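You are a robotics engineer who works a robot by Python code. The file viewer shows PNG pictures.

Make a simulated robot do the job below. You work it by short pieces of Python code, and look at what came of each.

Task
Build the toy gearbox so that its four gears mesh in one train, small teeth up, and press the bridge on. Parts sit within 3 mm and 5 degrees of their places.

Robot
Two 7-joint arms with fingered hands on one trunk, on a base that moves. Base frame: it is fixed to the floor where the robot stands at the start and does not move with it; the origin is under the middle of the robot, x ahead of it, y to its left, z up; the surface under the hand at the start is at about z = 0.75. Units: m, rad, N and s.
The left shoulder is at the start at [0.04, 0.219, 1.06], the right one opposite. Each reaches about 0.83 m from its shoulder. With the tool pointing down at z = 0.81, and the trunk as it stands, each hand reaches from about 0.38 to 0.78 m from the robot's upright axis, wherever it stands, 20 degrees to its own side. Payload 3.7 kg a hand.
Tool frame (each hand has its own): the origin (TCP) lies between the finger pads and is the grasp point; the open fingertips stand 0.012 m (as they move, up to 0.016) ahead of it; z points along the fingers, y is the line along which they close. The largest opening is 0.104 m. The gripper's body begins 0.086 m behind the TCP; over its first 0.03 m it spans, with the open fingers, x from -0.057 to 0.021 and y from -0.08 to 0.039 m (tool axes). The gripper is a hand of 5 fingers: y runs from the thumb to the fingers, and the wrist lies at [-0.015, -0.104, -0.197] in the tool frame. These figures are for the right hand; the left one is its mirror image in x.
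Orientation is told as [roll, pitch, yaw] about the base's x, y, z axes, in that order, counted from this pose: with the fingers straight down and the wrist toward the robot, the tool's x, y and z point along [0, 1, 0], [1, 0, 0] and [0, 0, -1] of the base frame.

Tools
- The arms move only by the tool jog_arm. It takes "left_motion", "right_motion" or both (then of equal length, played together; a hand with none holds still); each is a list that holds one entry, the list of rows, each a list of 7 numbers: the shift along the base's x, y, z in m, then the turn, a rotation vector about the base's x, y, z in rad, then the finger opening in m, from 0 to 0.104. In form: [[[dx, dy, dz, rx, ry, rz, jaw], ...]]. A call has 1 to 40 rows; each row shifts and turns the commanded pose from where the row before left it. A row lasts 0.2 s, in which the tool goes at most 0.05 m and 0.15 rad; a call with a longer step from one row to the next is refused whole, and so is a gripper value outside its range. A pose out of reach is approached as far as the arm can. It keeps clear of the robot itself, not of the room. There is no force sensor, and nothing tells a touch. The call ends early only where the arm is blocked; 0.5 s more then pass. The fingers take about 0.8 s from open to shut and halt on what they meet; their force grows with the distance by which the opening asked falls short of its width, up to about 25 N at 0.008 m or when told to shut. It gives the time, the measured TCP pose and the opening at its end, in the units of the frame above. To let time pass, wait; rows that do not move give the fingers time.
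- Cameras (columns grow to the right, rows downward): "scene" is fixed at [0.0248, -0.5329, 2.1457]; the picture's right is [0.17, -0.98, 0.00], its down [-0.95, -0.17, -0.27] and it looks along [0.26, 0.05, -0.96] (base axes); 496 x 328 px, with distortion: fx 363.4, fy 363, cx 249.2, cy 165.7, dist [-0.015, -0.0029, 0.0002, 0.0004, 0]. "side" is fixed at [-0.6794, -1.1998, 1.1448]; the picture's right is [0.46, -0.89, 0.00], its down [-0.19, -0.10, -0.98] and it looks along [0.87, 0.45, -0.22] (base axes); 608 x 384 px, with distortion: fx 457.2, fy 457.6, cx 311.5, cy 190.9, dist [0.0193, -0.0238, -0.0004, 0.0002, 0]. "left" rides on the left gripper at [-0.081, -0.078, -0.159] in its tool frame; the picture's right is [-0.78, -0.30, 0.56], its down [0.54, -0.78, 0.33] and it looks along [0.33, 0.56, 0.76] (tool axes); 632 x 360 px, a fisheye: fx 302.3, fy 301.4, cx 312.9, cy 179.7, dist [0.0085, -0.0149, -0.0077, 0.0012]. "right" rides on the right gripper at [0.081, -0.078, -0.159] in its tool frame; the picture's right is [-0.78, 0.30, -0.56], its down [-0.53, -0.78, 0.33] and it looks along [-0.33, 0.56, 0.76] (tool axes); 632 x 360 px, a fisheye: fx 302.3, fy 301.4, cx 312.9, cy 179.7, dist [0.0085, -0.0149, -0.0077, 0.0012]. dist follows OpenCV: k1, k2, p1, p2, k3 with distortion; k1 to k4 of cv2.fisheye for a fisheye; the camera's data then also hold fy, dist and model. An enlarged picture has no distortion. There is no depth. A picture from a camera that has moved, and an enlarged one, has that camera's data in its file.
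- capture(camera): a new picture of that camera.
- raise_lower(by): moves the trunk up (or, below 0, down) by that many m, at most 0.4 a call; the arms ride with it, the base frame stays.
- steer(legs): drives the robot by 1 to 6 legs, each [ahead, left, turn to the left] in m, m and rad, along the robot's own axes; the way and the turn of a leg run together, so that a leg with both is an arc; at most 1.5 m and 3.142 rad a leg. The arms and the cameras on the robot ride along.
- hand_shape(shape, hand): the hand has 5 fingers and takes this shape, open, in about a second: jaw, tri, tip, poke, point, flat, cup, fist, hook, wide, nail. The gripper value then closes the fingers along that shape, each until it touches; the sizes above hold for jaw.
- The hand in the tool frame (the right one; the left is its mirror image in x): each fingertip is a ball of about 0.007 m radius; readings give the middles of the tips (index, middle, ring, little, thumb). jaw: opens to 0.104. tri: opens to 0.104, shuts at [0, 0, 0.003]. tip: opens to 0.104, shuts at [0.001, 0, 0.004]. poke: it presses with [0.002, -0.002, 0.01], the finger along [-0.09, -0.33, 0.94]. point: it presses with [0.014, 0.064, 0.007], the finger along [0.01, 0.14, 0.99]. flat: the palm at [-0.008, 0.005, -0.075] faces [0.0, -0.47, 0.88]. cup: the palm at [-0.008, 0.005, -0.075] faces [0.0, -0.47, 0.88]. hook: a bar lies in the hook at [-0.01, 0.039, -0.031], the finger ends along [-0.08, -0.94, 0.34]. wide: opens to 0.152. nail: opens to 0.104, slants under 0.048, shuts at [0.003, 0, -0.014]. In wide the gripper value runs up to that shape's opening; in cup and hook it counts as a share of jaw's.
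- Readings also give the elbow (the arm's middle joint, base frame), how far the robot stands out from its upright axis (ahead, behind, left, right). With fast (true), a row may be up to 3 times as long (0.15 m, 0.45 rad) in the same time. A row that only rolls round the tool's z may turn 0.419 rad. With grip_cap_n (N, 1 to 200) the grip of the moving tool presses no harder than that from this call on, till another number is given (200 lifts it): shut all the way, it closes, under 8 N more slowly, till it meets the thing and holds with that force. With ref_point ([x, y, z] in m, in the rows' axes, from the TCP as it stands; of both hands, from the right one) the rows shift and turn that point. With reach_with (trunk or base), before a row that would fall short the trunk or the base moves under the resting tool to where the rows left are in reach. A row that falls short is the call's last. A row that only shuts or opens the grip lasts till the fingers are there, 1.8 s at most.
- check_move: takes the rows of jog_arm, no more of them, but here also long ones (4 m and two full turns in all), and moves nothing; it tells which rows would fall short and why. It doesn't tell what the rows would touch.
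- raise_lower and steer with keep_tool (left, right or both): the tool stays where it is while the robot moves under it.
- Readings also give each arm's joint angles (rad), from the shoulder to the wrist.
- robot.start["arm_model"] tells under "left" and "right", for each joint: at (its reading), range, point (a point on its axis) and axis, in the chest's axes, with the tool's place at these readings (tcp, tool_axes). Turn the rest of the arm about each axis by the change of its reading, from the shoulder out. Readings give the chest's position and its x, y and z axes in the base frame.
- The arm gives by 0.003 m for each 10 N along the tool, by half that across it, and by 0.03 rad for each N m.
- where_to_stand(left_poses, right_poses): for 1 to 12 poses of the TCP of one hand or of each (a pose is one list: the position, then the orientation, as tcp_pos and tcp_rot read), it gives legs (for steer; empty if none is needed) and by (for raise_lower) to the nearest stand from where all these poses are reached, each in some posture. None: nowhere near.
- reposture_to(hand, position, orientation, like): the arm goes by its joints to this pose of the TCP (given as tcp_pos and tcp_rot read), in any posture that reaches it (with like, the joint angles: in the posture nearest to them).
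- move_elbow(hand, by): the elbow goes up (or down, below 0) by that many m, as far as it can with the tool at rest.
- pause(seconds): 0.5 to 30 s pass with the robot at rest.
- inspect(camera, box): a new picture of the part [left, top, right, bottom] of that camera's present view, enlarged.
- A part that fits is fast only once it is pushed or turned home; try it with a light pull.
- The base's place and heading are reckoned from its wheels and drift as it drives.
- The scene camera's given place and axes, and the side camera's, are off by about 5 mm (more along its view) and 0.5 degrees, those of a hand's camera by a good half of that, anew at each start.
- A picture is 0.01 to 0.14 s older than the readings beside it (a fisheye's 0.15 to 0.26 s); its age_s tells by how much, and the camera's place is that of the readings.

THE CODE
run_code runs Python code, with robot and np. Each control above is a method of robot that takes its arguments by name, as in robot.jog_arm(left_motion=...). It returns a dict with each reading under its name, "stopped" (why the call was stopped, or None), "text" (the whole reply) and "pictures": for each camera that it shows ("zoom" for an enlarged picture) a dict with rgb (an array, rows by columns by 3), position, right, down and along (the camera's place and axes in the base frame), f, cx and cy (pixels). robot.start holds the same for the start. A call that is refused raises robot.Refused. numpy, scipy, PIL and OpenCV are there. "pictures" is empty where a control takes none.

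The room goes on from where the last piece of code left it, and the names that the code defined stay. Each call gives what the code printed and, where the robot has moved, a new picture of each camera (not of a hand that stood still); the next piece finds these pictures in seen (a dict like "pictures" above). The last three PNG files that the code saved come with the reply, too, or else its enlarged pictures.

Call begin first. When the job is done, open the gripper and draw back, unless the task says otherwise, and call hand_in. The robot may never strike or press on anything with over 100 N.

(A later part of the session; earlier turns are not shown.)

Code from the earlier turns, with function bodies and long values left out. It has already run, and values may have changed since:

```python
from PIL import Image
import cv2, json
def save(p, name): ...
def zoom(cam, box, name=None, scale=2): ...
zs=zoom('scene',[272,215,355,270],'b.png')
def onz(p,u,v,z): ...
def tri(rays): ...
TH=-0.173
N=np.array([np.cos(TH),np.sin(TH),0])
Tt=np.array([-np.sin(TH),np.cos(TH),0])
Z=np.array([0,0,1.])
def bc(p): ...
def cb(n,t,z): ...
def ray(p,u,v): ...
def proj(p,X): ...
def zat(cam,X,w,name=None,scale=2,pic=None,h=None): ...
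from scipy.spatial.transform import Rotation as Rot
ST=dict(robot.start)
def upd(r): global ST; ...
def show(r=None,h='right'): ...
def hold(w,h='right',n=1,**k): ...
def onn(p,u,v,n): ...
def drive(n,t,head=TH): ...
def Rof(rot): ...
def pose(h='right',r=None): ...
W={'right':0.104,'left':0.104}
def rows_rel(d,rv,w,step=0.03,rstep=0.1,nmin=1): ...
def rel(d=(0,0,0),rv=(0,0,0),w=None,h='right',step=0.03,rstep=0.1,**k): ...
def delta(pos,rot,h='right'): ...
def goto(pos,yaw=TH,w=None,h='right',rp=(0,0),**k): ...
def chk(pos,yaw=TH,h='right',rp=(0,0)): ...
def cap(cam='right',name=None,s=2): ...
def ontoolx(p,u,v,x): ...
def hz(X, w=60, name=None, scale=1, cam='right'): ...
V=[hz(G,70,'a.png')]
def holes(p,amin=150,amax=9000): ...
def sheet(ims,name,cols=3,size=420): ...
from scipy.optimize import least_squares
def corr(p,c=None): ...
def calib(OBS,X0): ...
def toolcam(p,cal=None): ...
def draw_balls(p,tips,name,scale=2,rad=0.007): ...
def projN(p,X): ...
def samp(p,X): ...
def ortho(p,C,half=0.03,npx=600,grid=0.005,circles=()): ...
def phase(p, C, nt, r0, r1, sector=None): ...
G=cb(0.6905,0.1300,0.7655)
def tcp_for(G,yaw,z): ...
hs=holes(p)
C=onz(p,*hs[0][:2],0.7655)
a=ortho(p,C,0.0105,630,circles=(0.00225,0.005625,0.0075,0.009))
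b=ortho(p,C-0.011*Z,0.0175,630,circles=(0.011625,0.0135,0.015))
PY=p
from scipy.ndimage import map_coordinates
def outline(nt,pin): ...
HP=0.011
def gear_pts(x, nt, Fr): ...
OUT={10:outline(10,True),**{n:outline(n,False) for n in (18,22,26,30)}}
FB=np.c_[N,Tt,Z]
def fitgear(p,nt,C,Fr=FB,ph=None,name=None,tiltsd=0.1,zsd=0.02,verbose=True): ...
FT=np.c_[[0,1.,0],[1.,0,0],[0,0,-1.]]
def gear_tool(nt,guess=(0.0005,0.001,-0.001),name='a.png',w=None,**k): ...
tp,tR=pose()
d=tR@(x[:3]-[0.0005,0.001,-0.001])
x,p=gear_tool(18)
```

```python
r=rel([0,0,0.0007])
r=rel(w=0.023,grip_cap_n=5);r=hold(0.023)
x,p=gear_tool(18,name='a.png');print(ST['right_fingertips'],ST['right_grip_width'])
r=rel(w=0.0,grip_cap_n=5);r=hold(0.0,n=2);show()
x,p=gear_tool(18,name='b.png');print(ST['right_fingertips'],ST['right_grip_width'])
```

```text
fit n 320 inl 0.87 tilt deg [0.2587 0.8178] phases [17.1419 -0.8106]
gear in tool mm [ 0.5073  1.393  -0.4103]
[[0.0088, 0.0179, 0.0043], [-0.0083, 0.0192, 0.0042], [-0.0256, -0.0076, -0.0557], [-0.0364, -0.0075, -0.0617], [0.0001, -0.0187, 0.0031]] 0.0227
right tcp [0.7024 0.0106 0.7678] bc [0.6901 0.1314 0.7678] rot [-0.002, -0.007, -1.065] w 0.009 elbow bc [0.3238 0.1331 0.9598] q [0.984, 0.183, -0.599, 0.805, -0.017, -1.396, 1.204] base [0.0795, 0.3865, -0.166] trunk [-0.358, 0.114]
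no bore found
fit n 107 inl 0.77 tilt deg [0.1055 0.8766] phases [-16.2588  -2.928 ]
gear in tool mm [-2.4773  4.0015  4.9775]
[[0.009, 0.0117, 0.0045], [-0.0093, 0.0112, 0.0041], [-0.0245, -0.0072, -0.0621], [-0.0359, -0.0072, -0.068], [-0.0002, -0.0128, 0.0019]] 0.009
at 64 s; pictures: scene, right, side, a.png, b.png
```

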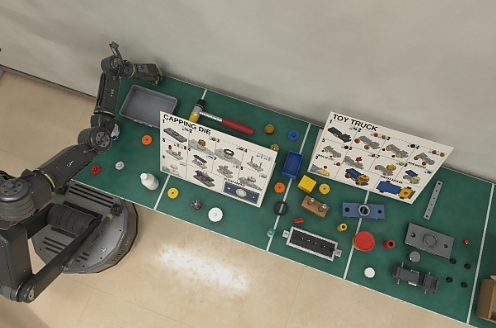

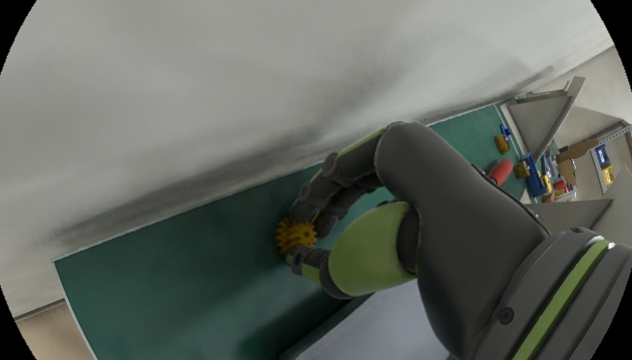

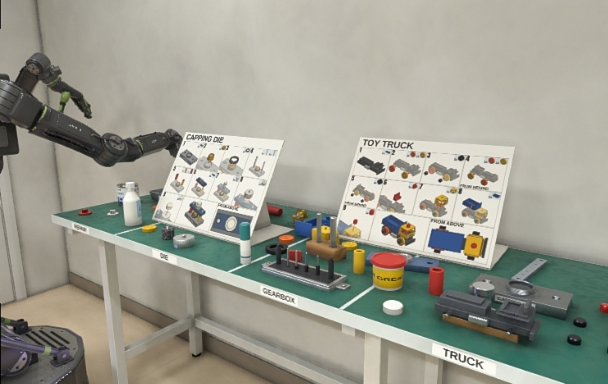

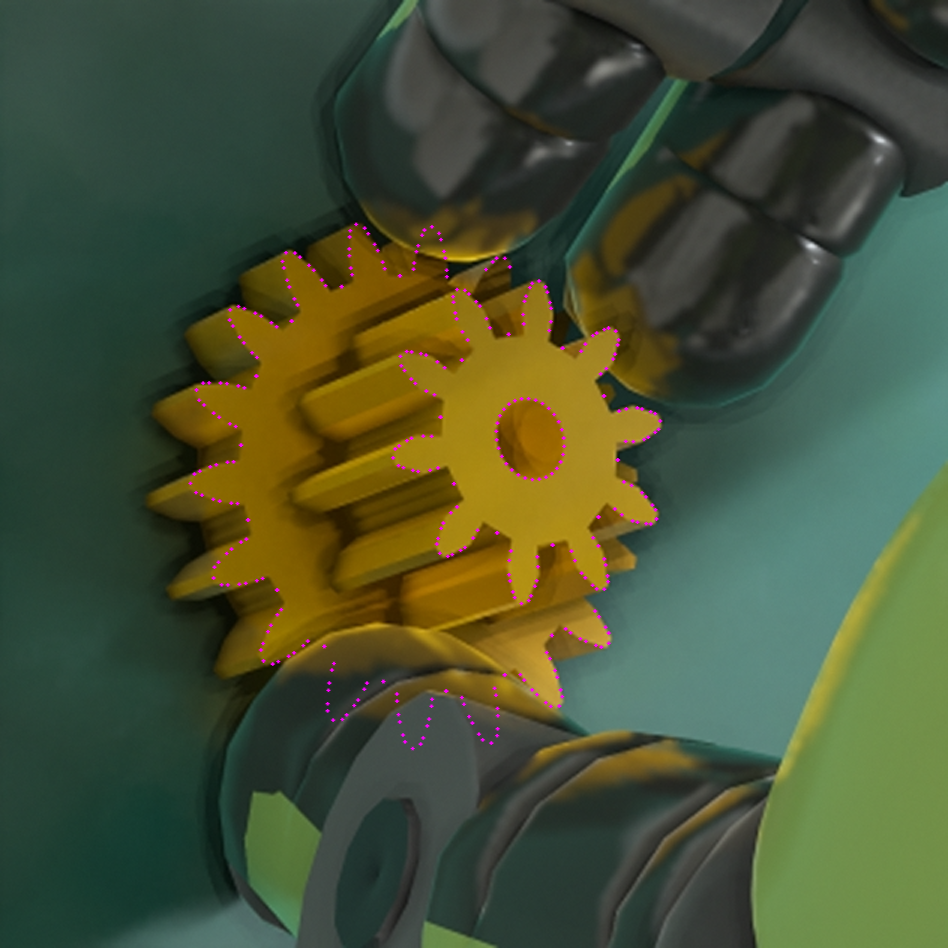

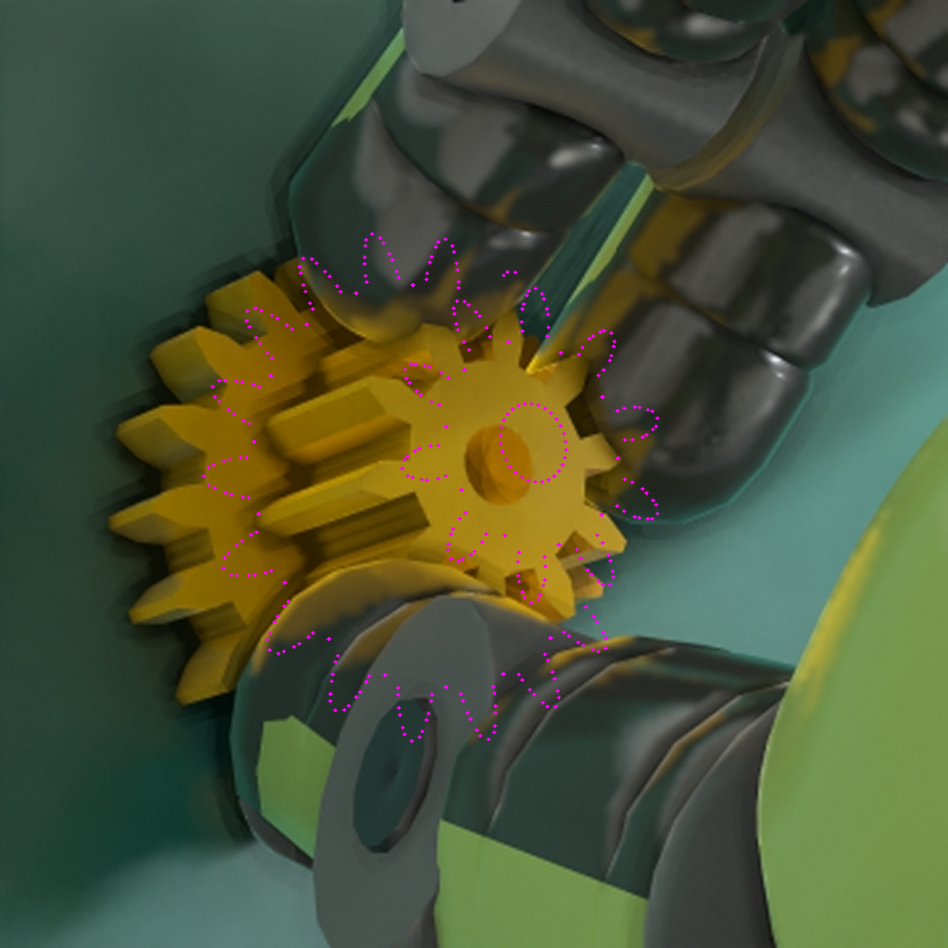

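```python
def coarse(q,nt,C,Fr,rng=0.005,step=0.0003):
    # search the pinion's outline and the bore in the plane through C
    I=cv2.GaussianBlur(q['rgb'].astype(np.float32),(0,0),1.5)
    half=0.010+rng;res=0.0001;n=int(2*half/res)+1;s=np.linspace(-half,half,n)
    X=C+s[:,None,None]*Fr[:,0]+s[None,:,None]*Fr[:,1];uv=projN(q,X).astype(np.float32)
    O=cv2.remap(I,uv[...,0],uv[...,1],cv2.INTER_LINEAR);g0=np.gradient(O,axis=0);g1=np.gradient(O,axis=1)
    best=(-1,);P,Nn=OUT[10];a=np.linspace(0,2*np.pi,90,endpoint=False);u=np.c_[np.cos(a),np.sin(a)]
    offs=np.arange(-rng,rng+1e-9,step);oo=np.stack(np.meshgrid(offs,offs,indexing='ij'),-1).reshape(-1,2)
    for ph in np.radians(np.arange(-18,18,3)):
        R2=np.array([[np.cos(ph),-np.sin(ph)],[np.sin(ph),np.cos(ph)]]);PP=np.vstack([P@R2.T,u*0.00222]);NN=np.vstack([Nn@R2.T,u])
        ij=np.round((oo[:,None,:]+PP[None]+half)/res).astype(int).clip(0,n-1)
        d=np.linalg.norm(g0[ij[...,0],ij[...,1]]*NN[None,:,0,None]+g1[ij[...,0],ij[...,1]]*NN[None,:,1,None],axis=2)
        sc=np.minimum(d,6).mean(1);k=sc.argmax()
        if sc[k]>best[0]: best=(sc[k],oo[k],ph)
    return C+Fr[:,:2]@best[1]
def gear_tool(nt,guess=(0.0015,0.0,-0.001),name='a.png',w=None,rng=0.005,**k):
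    tp,tR=pose();guess=np.array(guess,float)
    p=hz(tp+tR@(guess+[0,0,0.006]),w or {18:70,22:76,26:84,30:92}[nt]);q=toolcam(p)
    guess=coarse(q,nt,guess,FT,rng)
    x=fitgear(q,nt,guess,FT,name=name,**k);print('gear in tool mm',x[:3]*1000);return x,p
x,p=gear_tool(18,name=None)
r=rel([0,0,0.024],step=0.006);r=hold(0.0);show()
x,p=gear_tool(18,name='a.png');print(ST['right_fingertips'],ST['right_grip_width'])
```

```text
fit n 251 inl 0.83 tilt deg [1.4448 1.437 ] phases [16.7172 -1.4966]
gear in tool mm [ 1.8971 -1.0389 -0.6523]
right tcp [0.7026 0.0106 0.7924] bc [0.6903 0.1314 0.7924] rot [0.001, -0.008, -1.067] w 0.0088 elbow bc [0.3246 0.1279 0.9633] q [1.0, 0.197, -0.586, 0.864, -0.009, -1.461, 1.18] base [0.0795, 0.3865, -0.166] trunk [-0.358, 0.114]
fit n 242 inl 0.84 tilt deg [2.2156 0.9361] phases [17.5743 -0.4989]
gear in tool mm [ 1.4127 -1.0454 -0.3016]
[[0.009, 0.0117, 0.0045], [-0.0076, 0.0106, 0.0037], [-0.0249, -0.0054, -0.0626], [-0.0376, -0.0058, -0.0691], [0.0001, -0.0137, 0.0027]] 0.0088
at 66 s; pictures: scene, right, side, a.png
```

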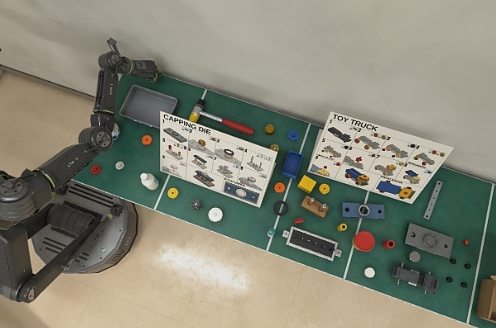

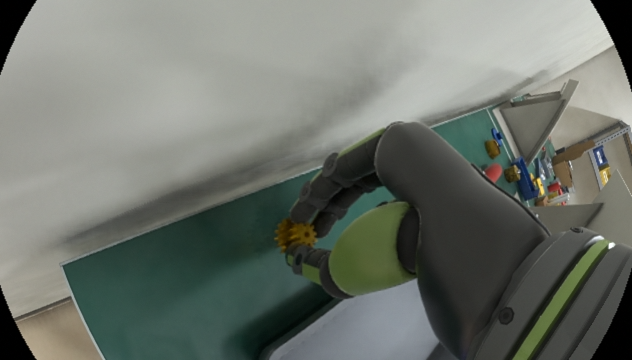

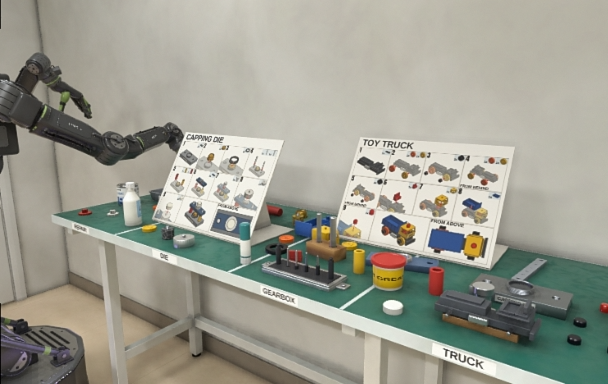

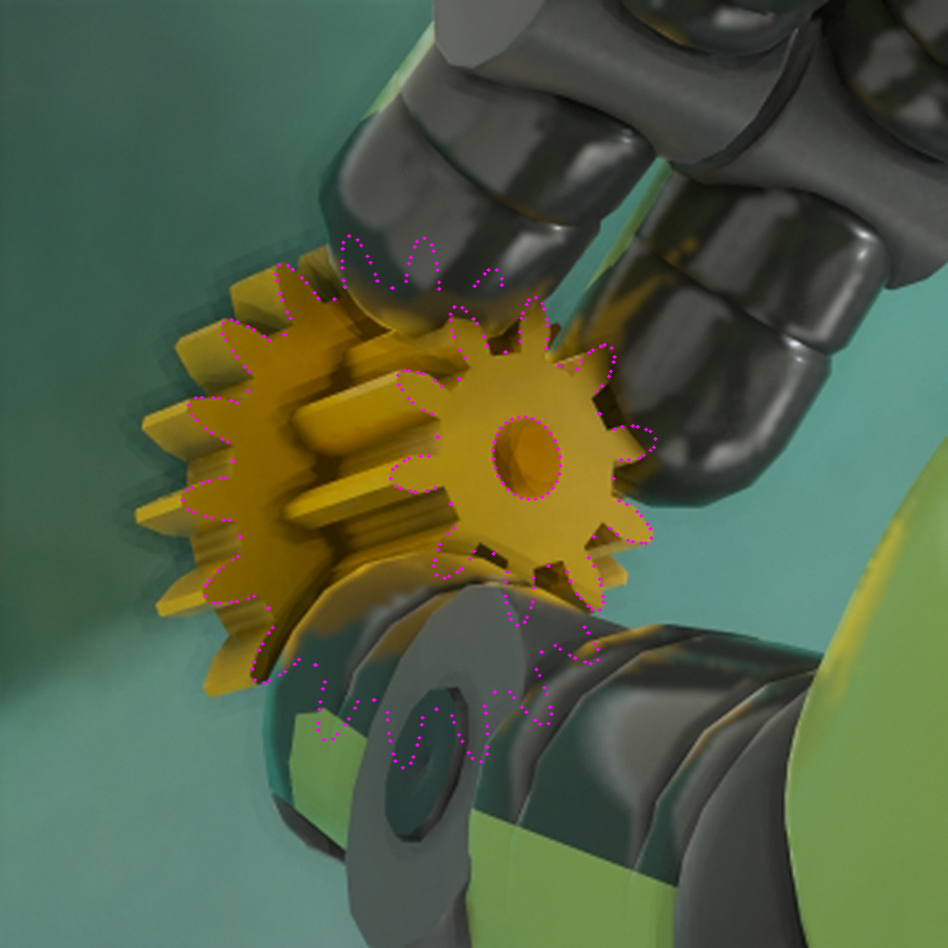

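```python
r=rel([0,0,0.06],step=0.015)
r=goto(cb(0.54,0.125,0.96),TH,step=0.02,rstep=0.08);show()
drive(-0.26,0.39)
show()
```

```text
right tcp [0.5522 0.0284 0.9594] bc [0.5391 0.123  0.9594] rot [-0.005, 0.007, -0.173] w 0.0088 elbow bc [ 0.2522 -0.0129  0.9648] q [0.829, 0.677, -0.349, 1.899, 0.71, -1.789, 0.482] base [0.0795, 0.3865, -0.166] trunk [-0.358, 0.114]
base bc [-0.2632  0.3946  0.    ] -0.164
right tcp [0.2863 0.0748 0.958 ] bc [0.2692 0.123  0.958 ] rot [-0.005, 0.011, -0.172] w 0.0088 elbow bc [-0.0193 -0.0172  0.9652] q [0.831, 0.675, -0.351, 1.894, 0.709, -1.787, 0.482] base [-0.1913, 0.434, -0.164] trunk [-0.358, 0.114]
at 72 s; pictures: scene, right, left, side
```

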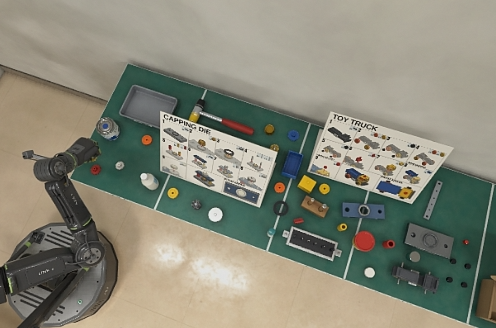

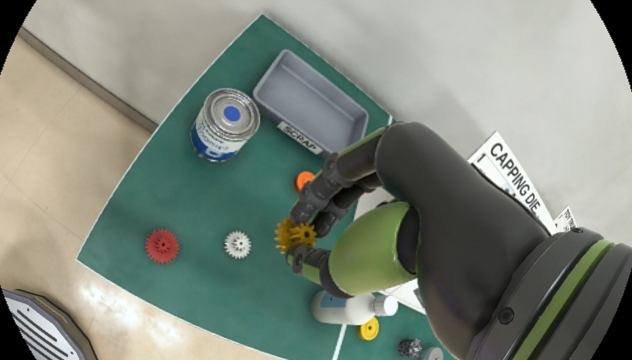

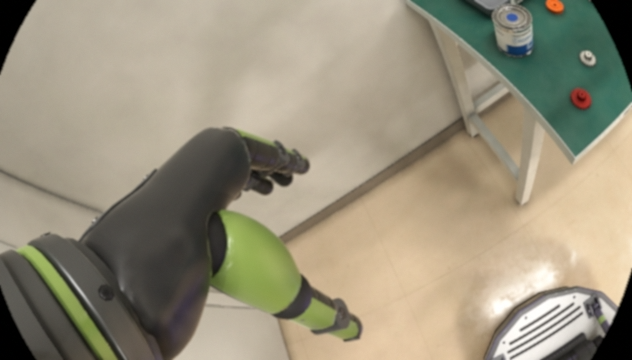

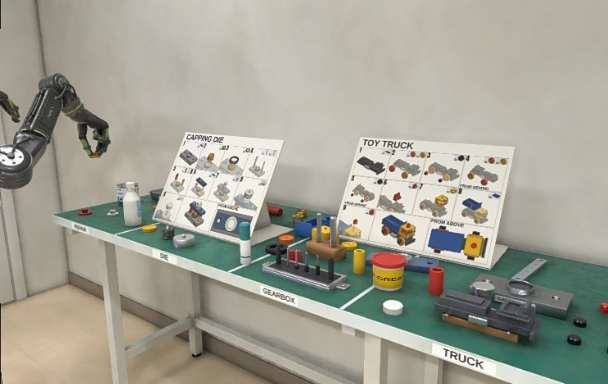

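```python
drive(-0.27,-0.39);show()
SH=[cb(0.277,t,0.80) for t in (-0.6691,-0.6937,-0.7212,-0.7514)]
p=hz(cb(0.277,-0.71,0.78),200,'a.png',1.5)
```

```text
base bc [-0.2673 -0.4004  0.    ] -0.162
right tcp [ 0.1435 -0.703   0.9589] bc [ 0.2624 -0.6678  0.9589] rot [-0.007, 0.006, -0.167] w 0.0081 elbow bc [-0.025  -0.8081  0.964 ] q [0.831, 0.675, -0.351, 1.894, 0.709, -1.787, 0.482] base [-0.3322, -0.3484, -0.162] trunk [-0.358, 0.114]
at 77 s; pictures: scene, right, left, side, a.png
```

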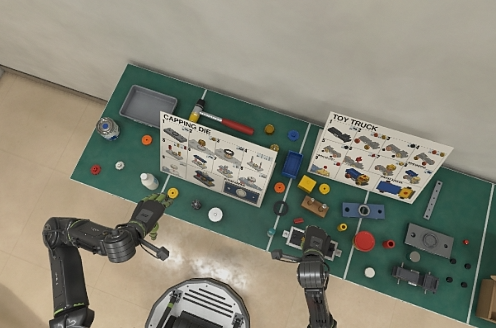

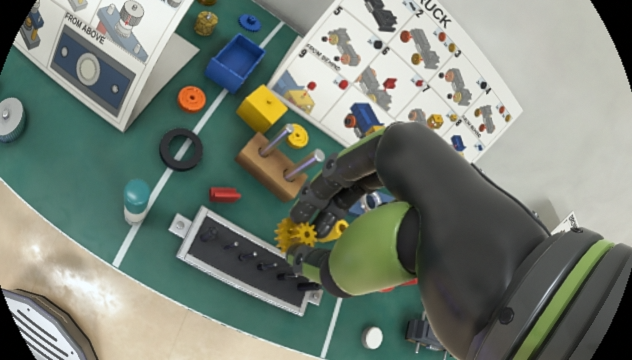

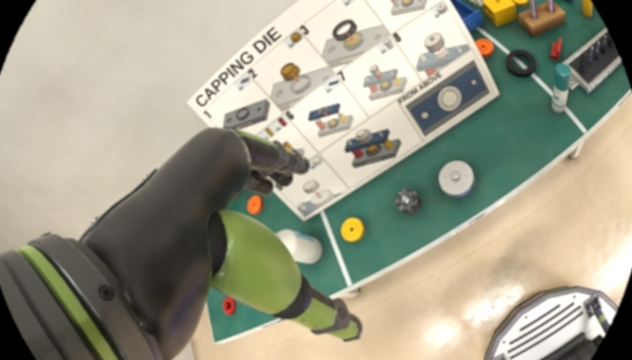

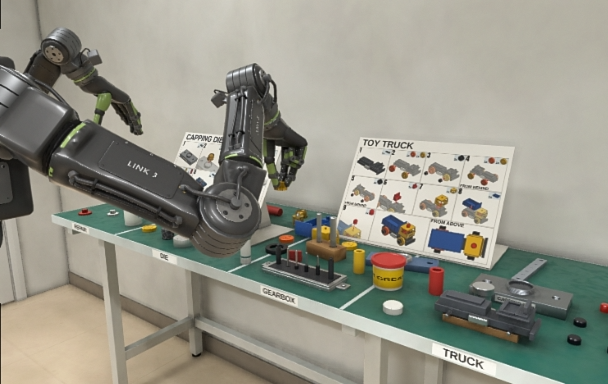

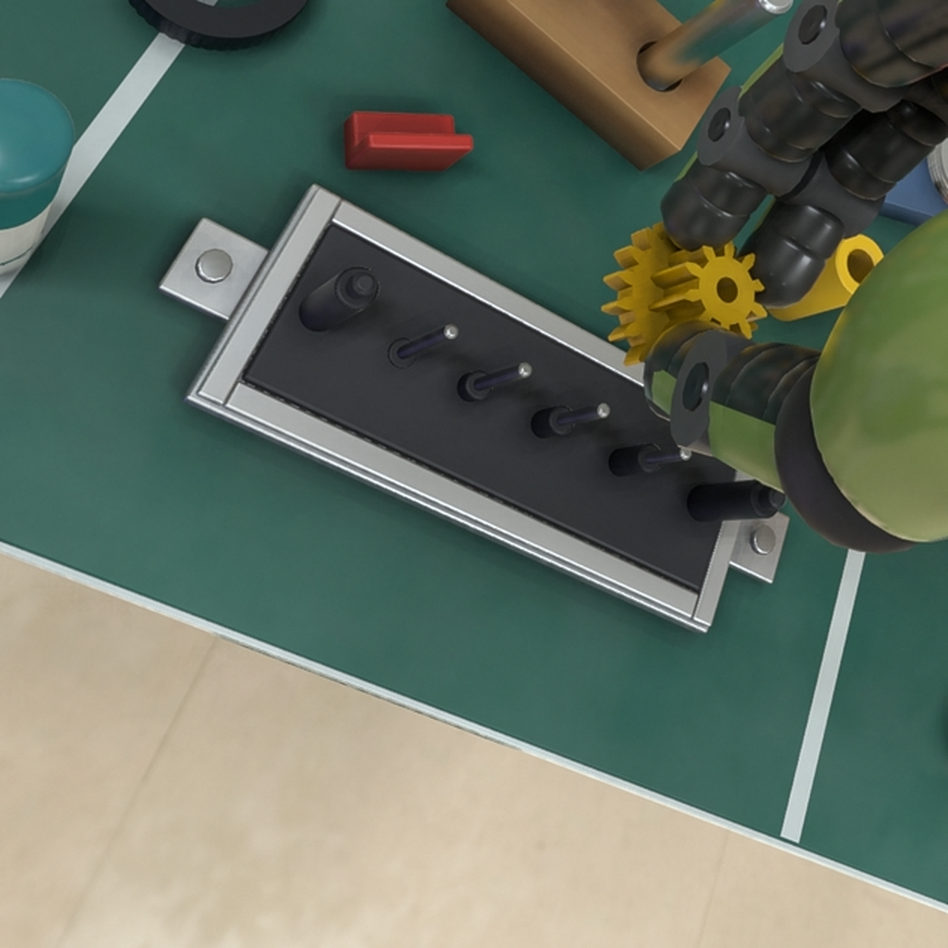

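```python
r=goto(cb(0.29,-0.77,0.86),TH,step=0.02);r=hold(0.0);show()
B1=hz(cb(0.277,-0.71,0.78),200,'a.png',2)
B2=zat('side',cb(0.277,-0.713,0.785),101,'b.png')
```

```text
right tcp [ 0.1506 -0.8088  0.8606] bc [ 0.2876 -0.7708  0.8606] rot [0.001, 0.006, -0.173] w 0.0082 elbow bc [-0.0807 -0.8359  0.9391] q [0.586, 0.792, -0.241, 1.639, 0.752, -1.396, 0.232] base [-0.3322, -0.3484, -0.162] trunk [-0.358, 0.114]
at 79 s; pictures: scene, right, side, a.png, b.png
```

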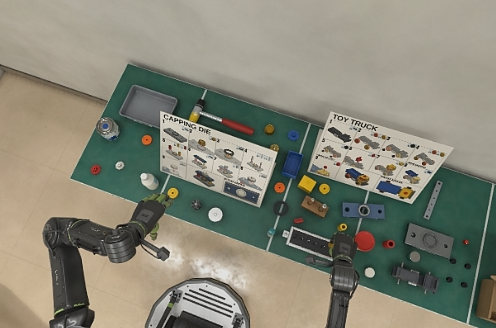

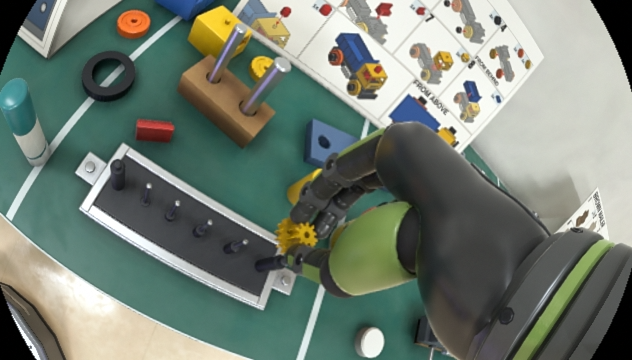

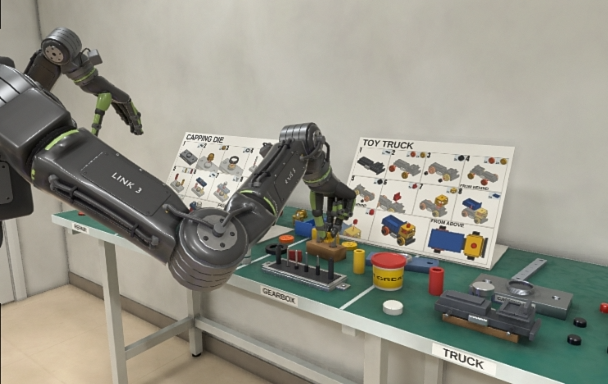

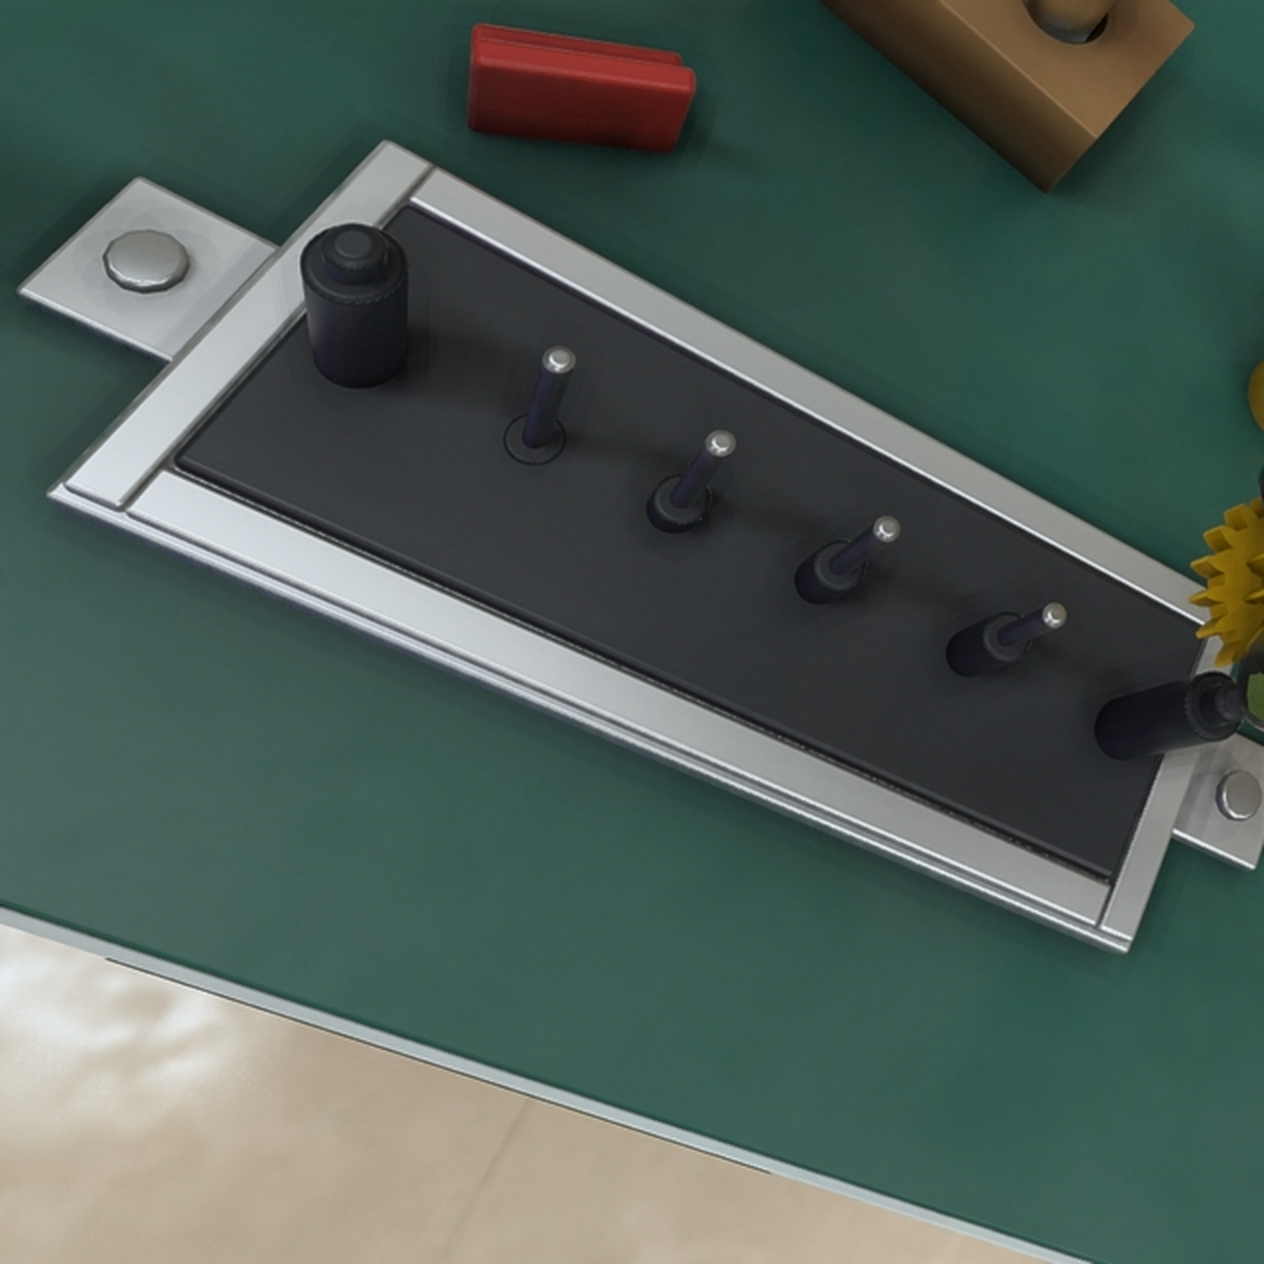

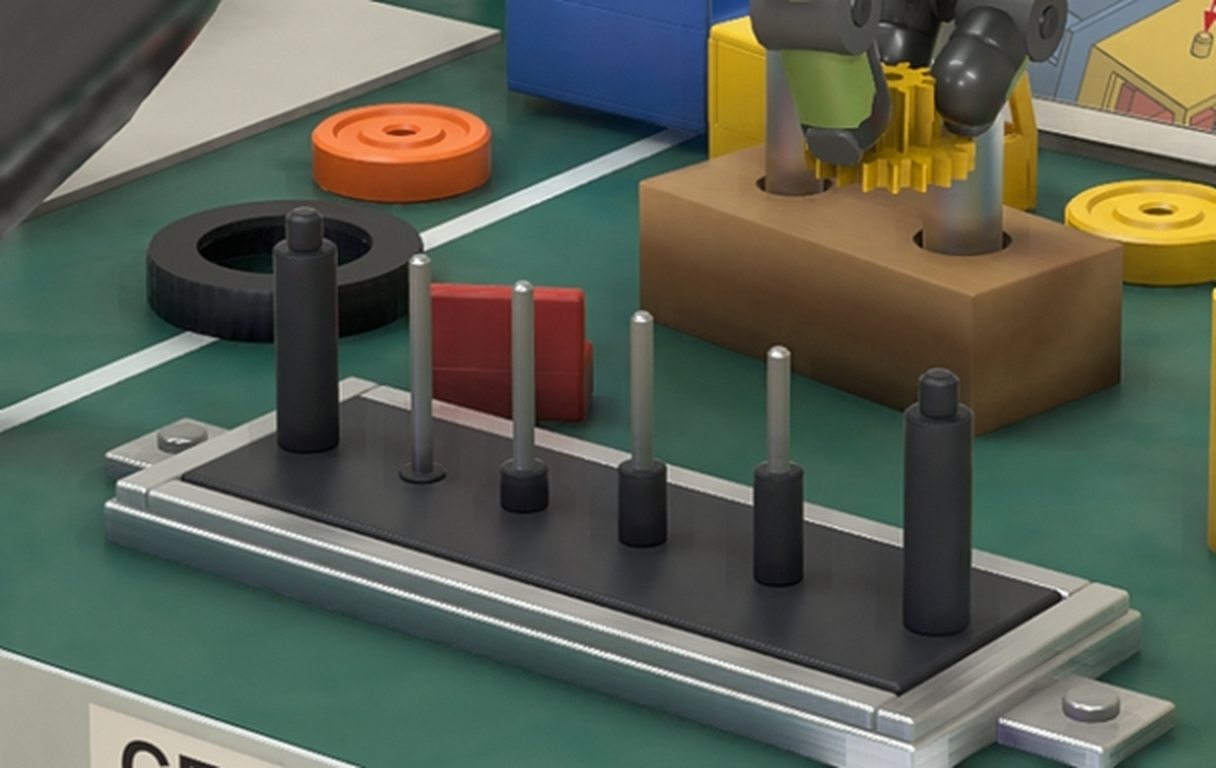

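```python
pts={ # name: (hand B1, side B2, scene zs) in the doubled pictures
'A':((559,358),(420,258),(368,273)),'B':((720,442),(522,284),(443,301)),'C':((887,528),(641,314),(528,332)),'D':((1054,614),(778,350),(622,365)),
'P1':((350,247),(303,211),(282,241)),'P2':((1226,701),(938,373),(729,404)),'Afoot':((535,438),(422,471),(349,282)),
'boltL':((146,257),(182,431),(167,220)),'boltR':((1240,793),(1090,700),(792,446)),
'pl_fl':((408,207),(357,397),(261,169)),'pl_nl':((176,462),(181,476),(215,322)),'pl_nr':((1110,875),(899,690),(704,496)),
'rail_fl':((386,142),(355,378),(241,131)),'rail_nl':((64,484),(117,480),(178,336)),'rail_nr':((1131,935),(914,716),(724,534)),
'tab_f':((139,179),(186,419),(150,180)),'tab_n':((19,289),(106,455),(128,244))}
cams=[B1,B2,zs];names=list(pts)
def moved(p,c):
    M=Rot.from_rotvec(c[3:]).as_matrix();q=dict(p);q.update(position=p['position']+c[:3],right=M@p['right'],down=M@p['down'],along=M@p['along']);return q
X0=np.array([tri([ray(B2,*(np.array(pts[k][1])/2-.25)),ray(zs,*(np.array(pts[k][2])/2-.25))])[0] for k in names])
def f(x):
    X=x[18:].reshape(-1,3);res=[]
    for j,p in enumerate(cams):
        q=moved(p,x[6*j:6*j+6]);res.append(((projN(q,X)-(np.array([pts[k][j] for k in names])/2-.25))/0.7).ravel())
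    return np.r_[np.concatenate(res),x[:18]/np.array([.015,.015,.002,.004,.004,.01]+([.005]*3+[.008]*3)*2)]
so=least_squares(f,np.r_[np.zeros(18),X0.ravel()],x_scale=0.001,loss='soft_l1');X=so.x[18:].reshape(-1,3)
print(so.x[:18].reshape(3,6),np.abs(so.fun).max())
XA=X[0];dv=X[0]-X[3];yw=np.arctan2(-dv[0],dv[1]);print('yaw',yw,'A',XA,bc(XA))
Rb=Rot.from_euler('z',yw).as_matrix()
for k,x_ in zip(names,X): print(k,np.round(Rb.T@(x_-XA)*1000,1))
SIDEC=so.x[6:12].copy()
print('hand only',[bc(onz(B1,*(np.array(pts[k][0])/2-.25),XA[2])) for k in 'ABCD'])
```

```text
[[-0.0011 -0.0037 -0.0003  0.0003  0.0006 -0.0098]
 [ 0.0009  0.0005  0.0012  0.0021 -0.004  -0.0012]
 [-0.0007 -0.0001  0.0006 -0.0021  0.0008  0.0069]] 2.7080475300236833
yaw -0.16590335305840753 A [ 0.157  -0.7083  0.8068] [ 0.2765 -0.6707  0.8068]
A [0. 0. 0.]
B [ -0.2 -24.3   0.2]
C [ -0.2 -51.8   0.4]
D [ -0.  -82.    0.2]
P1 [-0.7 28.1  3.5]
P2 [  -0.3 -115.5    3.4]
Afoot [ -0.1  -0.1 -41.7]
boltL [ -0.2  60.1 -47.7]
boltR [   0.2 -148.1  -48.3]
pl_fl [ 24.9  37.1 -43.2]
pl_nl [-26.   36.9 -43.2]
pl_nr [ -25.  -125.7  -43.7]
rail_fl [ 34.   46.4 -44.2]
rail_nl [-34.5  45.6 -43.5]
rail_nr [ -33.2 -134.3  -43.3]
tab_f [ 10.9  69.3 -50.7]
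tab_n [-11.6  69.7 -51.3]
hand only [array([ 0.277 , -0.6662,  0.8068]), array([ 0.2774, -0.6906,  0.8068]), array([ 0.2779, -0.7181,  0.8068]), array([ 0.2786, -0.7485,  0.8068])]
at 79 s; pictures: none, as the robot has not moved
```

```python
BM=dict(vA=0,vB=-24.35,vC=-51.75,vD=-82.1,vP1=28.1,vP2=-115.9,rs=2.0,rp=5.6,ztip=-1.2,rtip=2.0,
        e1=26.0,e2=-26.5,e3=34.3,e5=38.0,e6=46.3,e7=69.6,e8=11.2,e9=-11.4,e10=-126.5,zpl=-42.5,rsl=4.1,zr=-43.3,zt=-51.)
def box_pts(m,o,side=False,covered=''):
    # model points (mm), tangents, outward (dark side) direction, polarity; o: the camera in the box frame (mm)
    P=[];T=[];Nn=[];pol=[];tag=[]
    def seg(a,b,n,pl,tg,k=None,sp=2.5):
        a=np.array(a,float);b=np.array(b,float);k=k or 12
        for f in (np.arange(k)+.5)/k: P.append(a+f*(b-a));T.append((b-a)/np.linalg.norm(b-a));Nn.append(n);pol.append(pl);tag.append(tg)
    def cyl(v,r,z0,z1,tg,k=10):
        d=np.array([0,v])-o[:2];d/=np.linalg.norm(d);n=np.array([-d[1],d[0],0])
        for s in (1,-1): seg(np.array([0,v,z0])+s*r*n,np.array([0,v,z1])+s*r*n,s*n,0,tg,k)
    def arc(v,r,z,tg,half=np.pi,pl=0,k=16):
        d=o[:2]-[0,v];a0=np.arctan2(d[1],d[0])
        for a in a0+half*(2*(np.arange(k)+.5)/k-1):
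            n=np.array([np.cos(a),np.sin(a),0]);P.append(np.array([0,v,z])+r*n);T.append([-n[1],n[0],0]);Nn.append(n);pol.append(pl);tag.append(tg)
    zr,zt=m['zr'],m['zt']
    if not side:
        seg((m['e1'],-120,zr),(m['e1'],33,zr),(-1,0,0),1,'e1',40);seg((m['e2'],-120,zr),(m['e2'],33,zr),(1,0,0),1,'e2',40)
        seg((m['e3'],-128,zr),(m['e3'],42,zr),(1,0,0),1,'e3',40)
        seg((-22,m['e5'],zr),(22,m['e5'],zr),(0,-1,0),1,'e5',20);seg((-22,m['e10'],zr),(22,m['e10'],zr),(0,1,0),1,'e10',20)
        seg((-9,m['e7'],zt),(9,m['e7'],zt),(0,1,0),1,'e7',12)
        seg((m['e8'],54,zt),(m['e8'],67,zt),(1,0,0),1,'e8',8);seg((m['e9'],54,zt),(m['e9'],67,zt),(-1,0,0),1,'e9',8)
    for i,k in enumerate('ABCD'):
        if k in covered: continue
        v=m['v'+k];cyl(v,m['rs'],-41+6.7*i+3,-4,'s'+k)
        if not side: arc(v,m['rtip'],m['ztip'],'t'+k,pl=1,k=24)
        else: seg((0.3,v+0.3,0),(-0.3,v-0.3,0),(0,0,1),1,'top',4)
        if i>0: cyl(v,m['rsl'],-42,-42+6.7*i-1,'l'+k,6);arc(v,m['rsl'],m['zpl'],'f'+k,1.2,k=10)
    for k in ('P1','P2'): cyl(m['v'+k],m['rp'],-41,-6,k,16);arc(m['v'+k],m['rp'],m['zpl'],'f'+k,1.2,k=14)
    return np.array(P)/1000,np.array(T,float),np.array(Nn,float),np.array(pol),np.array(tag)
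def inframe(p,O,Rm):
    q=dict(p);q.update(position=Rm.T@(p['position']-O),right=Rm.T@p['right'],down=Rm.T@p['down'],along=Rm.T@p['along']);return q
def boxframe(x): return x[:3],Rot.from_euler('xyz',[x[4],x[5],x[3]]).as_matrix()
def blur(p):
    if 'I' not in p: p['I']=cv2.GaussianBlur(p['rgb'].astype(np.float32),(0,0),0.8)
    return p['I']
def look(I,uv): return np.stack([map_coordinates(I[...,c],[uv[...,1],uv[...,0]],order=1,mode='nearest') for c in range(3)],-1)
def edges(q,I,P,T,Nn,pol,rng,thr=3):
    uv=projN(q,P);t2=projN(q,P+T*1e-4)-uv;t2/=np.linalg.norm(t2,axis=1)[:,None];m=np.c_[-t2[:,1],t2[:,0]];m*=np.sign((m*(projN(q,P+Nn*1e-4)-uv)).sum(1))[:,None]
    s=np.arange(-rng,rng+.01,0.2);g=uv[:,None,:]+s[None,:,None]*m[:,None,:]
    d=sum(look(I,g-0.8*m[:,None,:]+k*t2[:,None,:])-look(I,g+0.8*m[:,None,:]+k*t2[:,None,:]) for k in (-1.5,0,1.5))/3
    g=np.where(pol[:,None]==0,np.linalg.norm(d,axis=2),d.sum(2)/1.732)
    j=np.argmax(g*np.exp(-0.3*(s/rng)**2),1) if rng>3 else np.argmax(g,1);gm=g[np.arange(len(j)),j];H,Wd=I.shape[:2]
    ok=(j>0)&(j<len(s)-1)&(gm>thr)&(uv[:,0]>3)&(uv[:,0]<Wd-4)&(uv[:,1]>3)&(uv[:,1]<H-4)
    return uv+s[j][:,None]*m,m,ok*np.minimum(gm/12,1)
def overlay(p,uvs,name,s=1.5,col=(255,0,255),gam=0.75):
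    im=cv2.resize(p['rgb'],None,fx=s,fy=s,interpolation=cv2.INTER_CUBIC);im=(255*(im/255.)**gam).astype(np.uint8)
    for u_ in uvs:
        if np.abs(u_).max()<3000: cv2.circle(im,tuple(np.round(((u_+.5)*s-.5)*16).astype(int)),16,col,-1,cv2.LINE_AA,4)
    if name: Image.fromarray(im).save(name)
    return im
def bundle(ps,xs,sides,free=(),rngs=(6,4,3,2.5,2.5),covered='',tsd=0.004):
    xs=np.array(xs,float);x0=xs.copy();m=dict(BM);n=len(ps)
    for rng in rngs:
        E=[]
        for p,x,sd in zip(ps,xs,sides):
            q=inframe(p,*boxframe(x));P,T,Nn,pol,tag=box_pts(m,q['position']*1000,sd,covered);tg,mm,w=edges(q,blur(p),P,T,Nn,pol,rng)
            if 'mask' in p:
                ij=np.round(tg).astype(int).clip(0,p['mask'].shape[0]-1);w=w*(~p['mask'][ij[:,1],ij[:,0]])
            E.append((tg,mm,w,q['position']*1000,P))
        def f(y):
            mm_=dict(m);mm_.update({k:y[6*n+i]*1000 for i,k in enumerate(free)});res=[]
            for j,(p,sd,(tg,mm,w,o,P)) in enumerate(zip(ps,sides,E)):
                q=inframe(p,*boxframe(y[6*j:6*j+6]))
                if free: P=box_pts(mm_,o,sd,covered)[0]
                res.append(((projN(q,P)-tg)*mm).sum(1)*w);res.append((y[6*j:6*j+6]-x0[j])/([.004]*3+[.02,tsd,tsd])*0.5)
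            return np.r_[np.concatenate(res),[(y[6*n+i]*1000-BM[k])*0.5 for i,k in enumerate(free)]]
        so=least_squares(f,np.r_[xs.ravel(),[m[k]/1000 for k in free]],loss='cauchy',f_scale=max(0.5,rng/5),x_scale=0.001,max_nfev=15)
        xs=so.x[:6*n].reshape(n,6);m.update({k:float(so.x[6*n+i]*1000) for i,k in enumerate(free)})
    return xs,m,E
def drawbox(p,x,name,side=False,s=1.5,covered=''):
    q=inframe(p,*boxframe(x));return overlay(p,projN(q,box_pts(BM,q['position']*1000,side,covered)[0]),name,s)
xh=np.r_[cb(0.277,-0.6662,0.8068),-0.156,0,0]
B2c=moved(B2,SIDEC);xsd=np.r_[XA,yw,0,0]
r=goto(cb(0.29,-0.715,0.86),TH,step=0.02);r=hold(0.0)
B3=hz(cb(0.277,-0.67,0.78),170)
r=goto(cb(0.277,-0.667,0.86),TH,step=0.02);r=hold(0.0)
B4=hz(cb(0.277,-0.65,0.78),150)
xs,m,E=bundle([B1,B3,B4,B2c],[xh,xh,xh,xsd],[0,0,0,1],rngs=(8,5,3))
print(xs)
for p,x,nm,sd in zip([B3,B4,B2c],xs[1:],['a.png','b.png','c.png'],[0,0,1]): drawbox(p,x,nm,sd)
```

```text
[[ 0.1577 -0.7039  0.8086 -0.1541 -0.0006  0.0111]
 [ 0.16   -0.7045  0.809  -0.1528  0.0021  0.0078]
 [ 0.1584 -0.7028  0.8092 -0.1591 -0.0156 -0.0161]
 [ 0.1361 -0.7204  0.8165 -0.1989 -0.0181  0.0202]]
at 82 s; pictures: scene, right, side, a.png, b.png, c.png
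```

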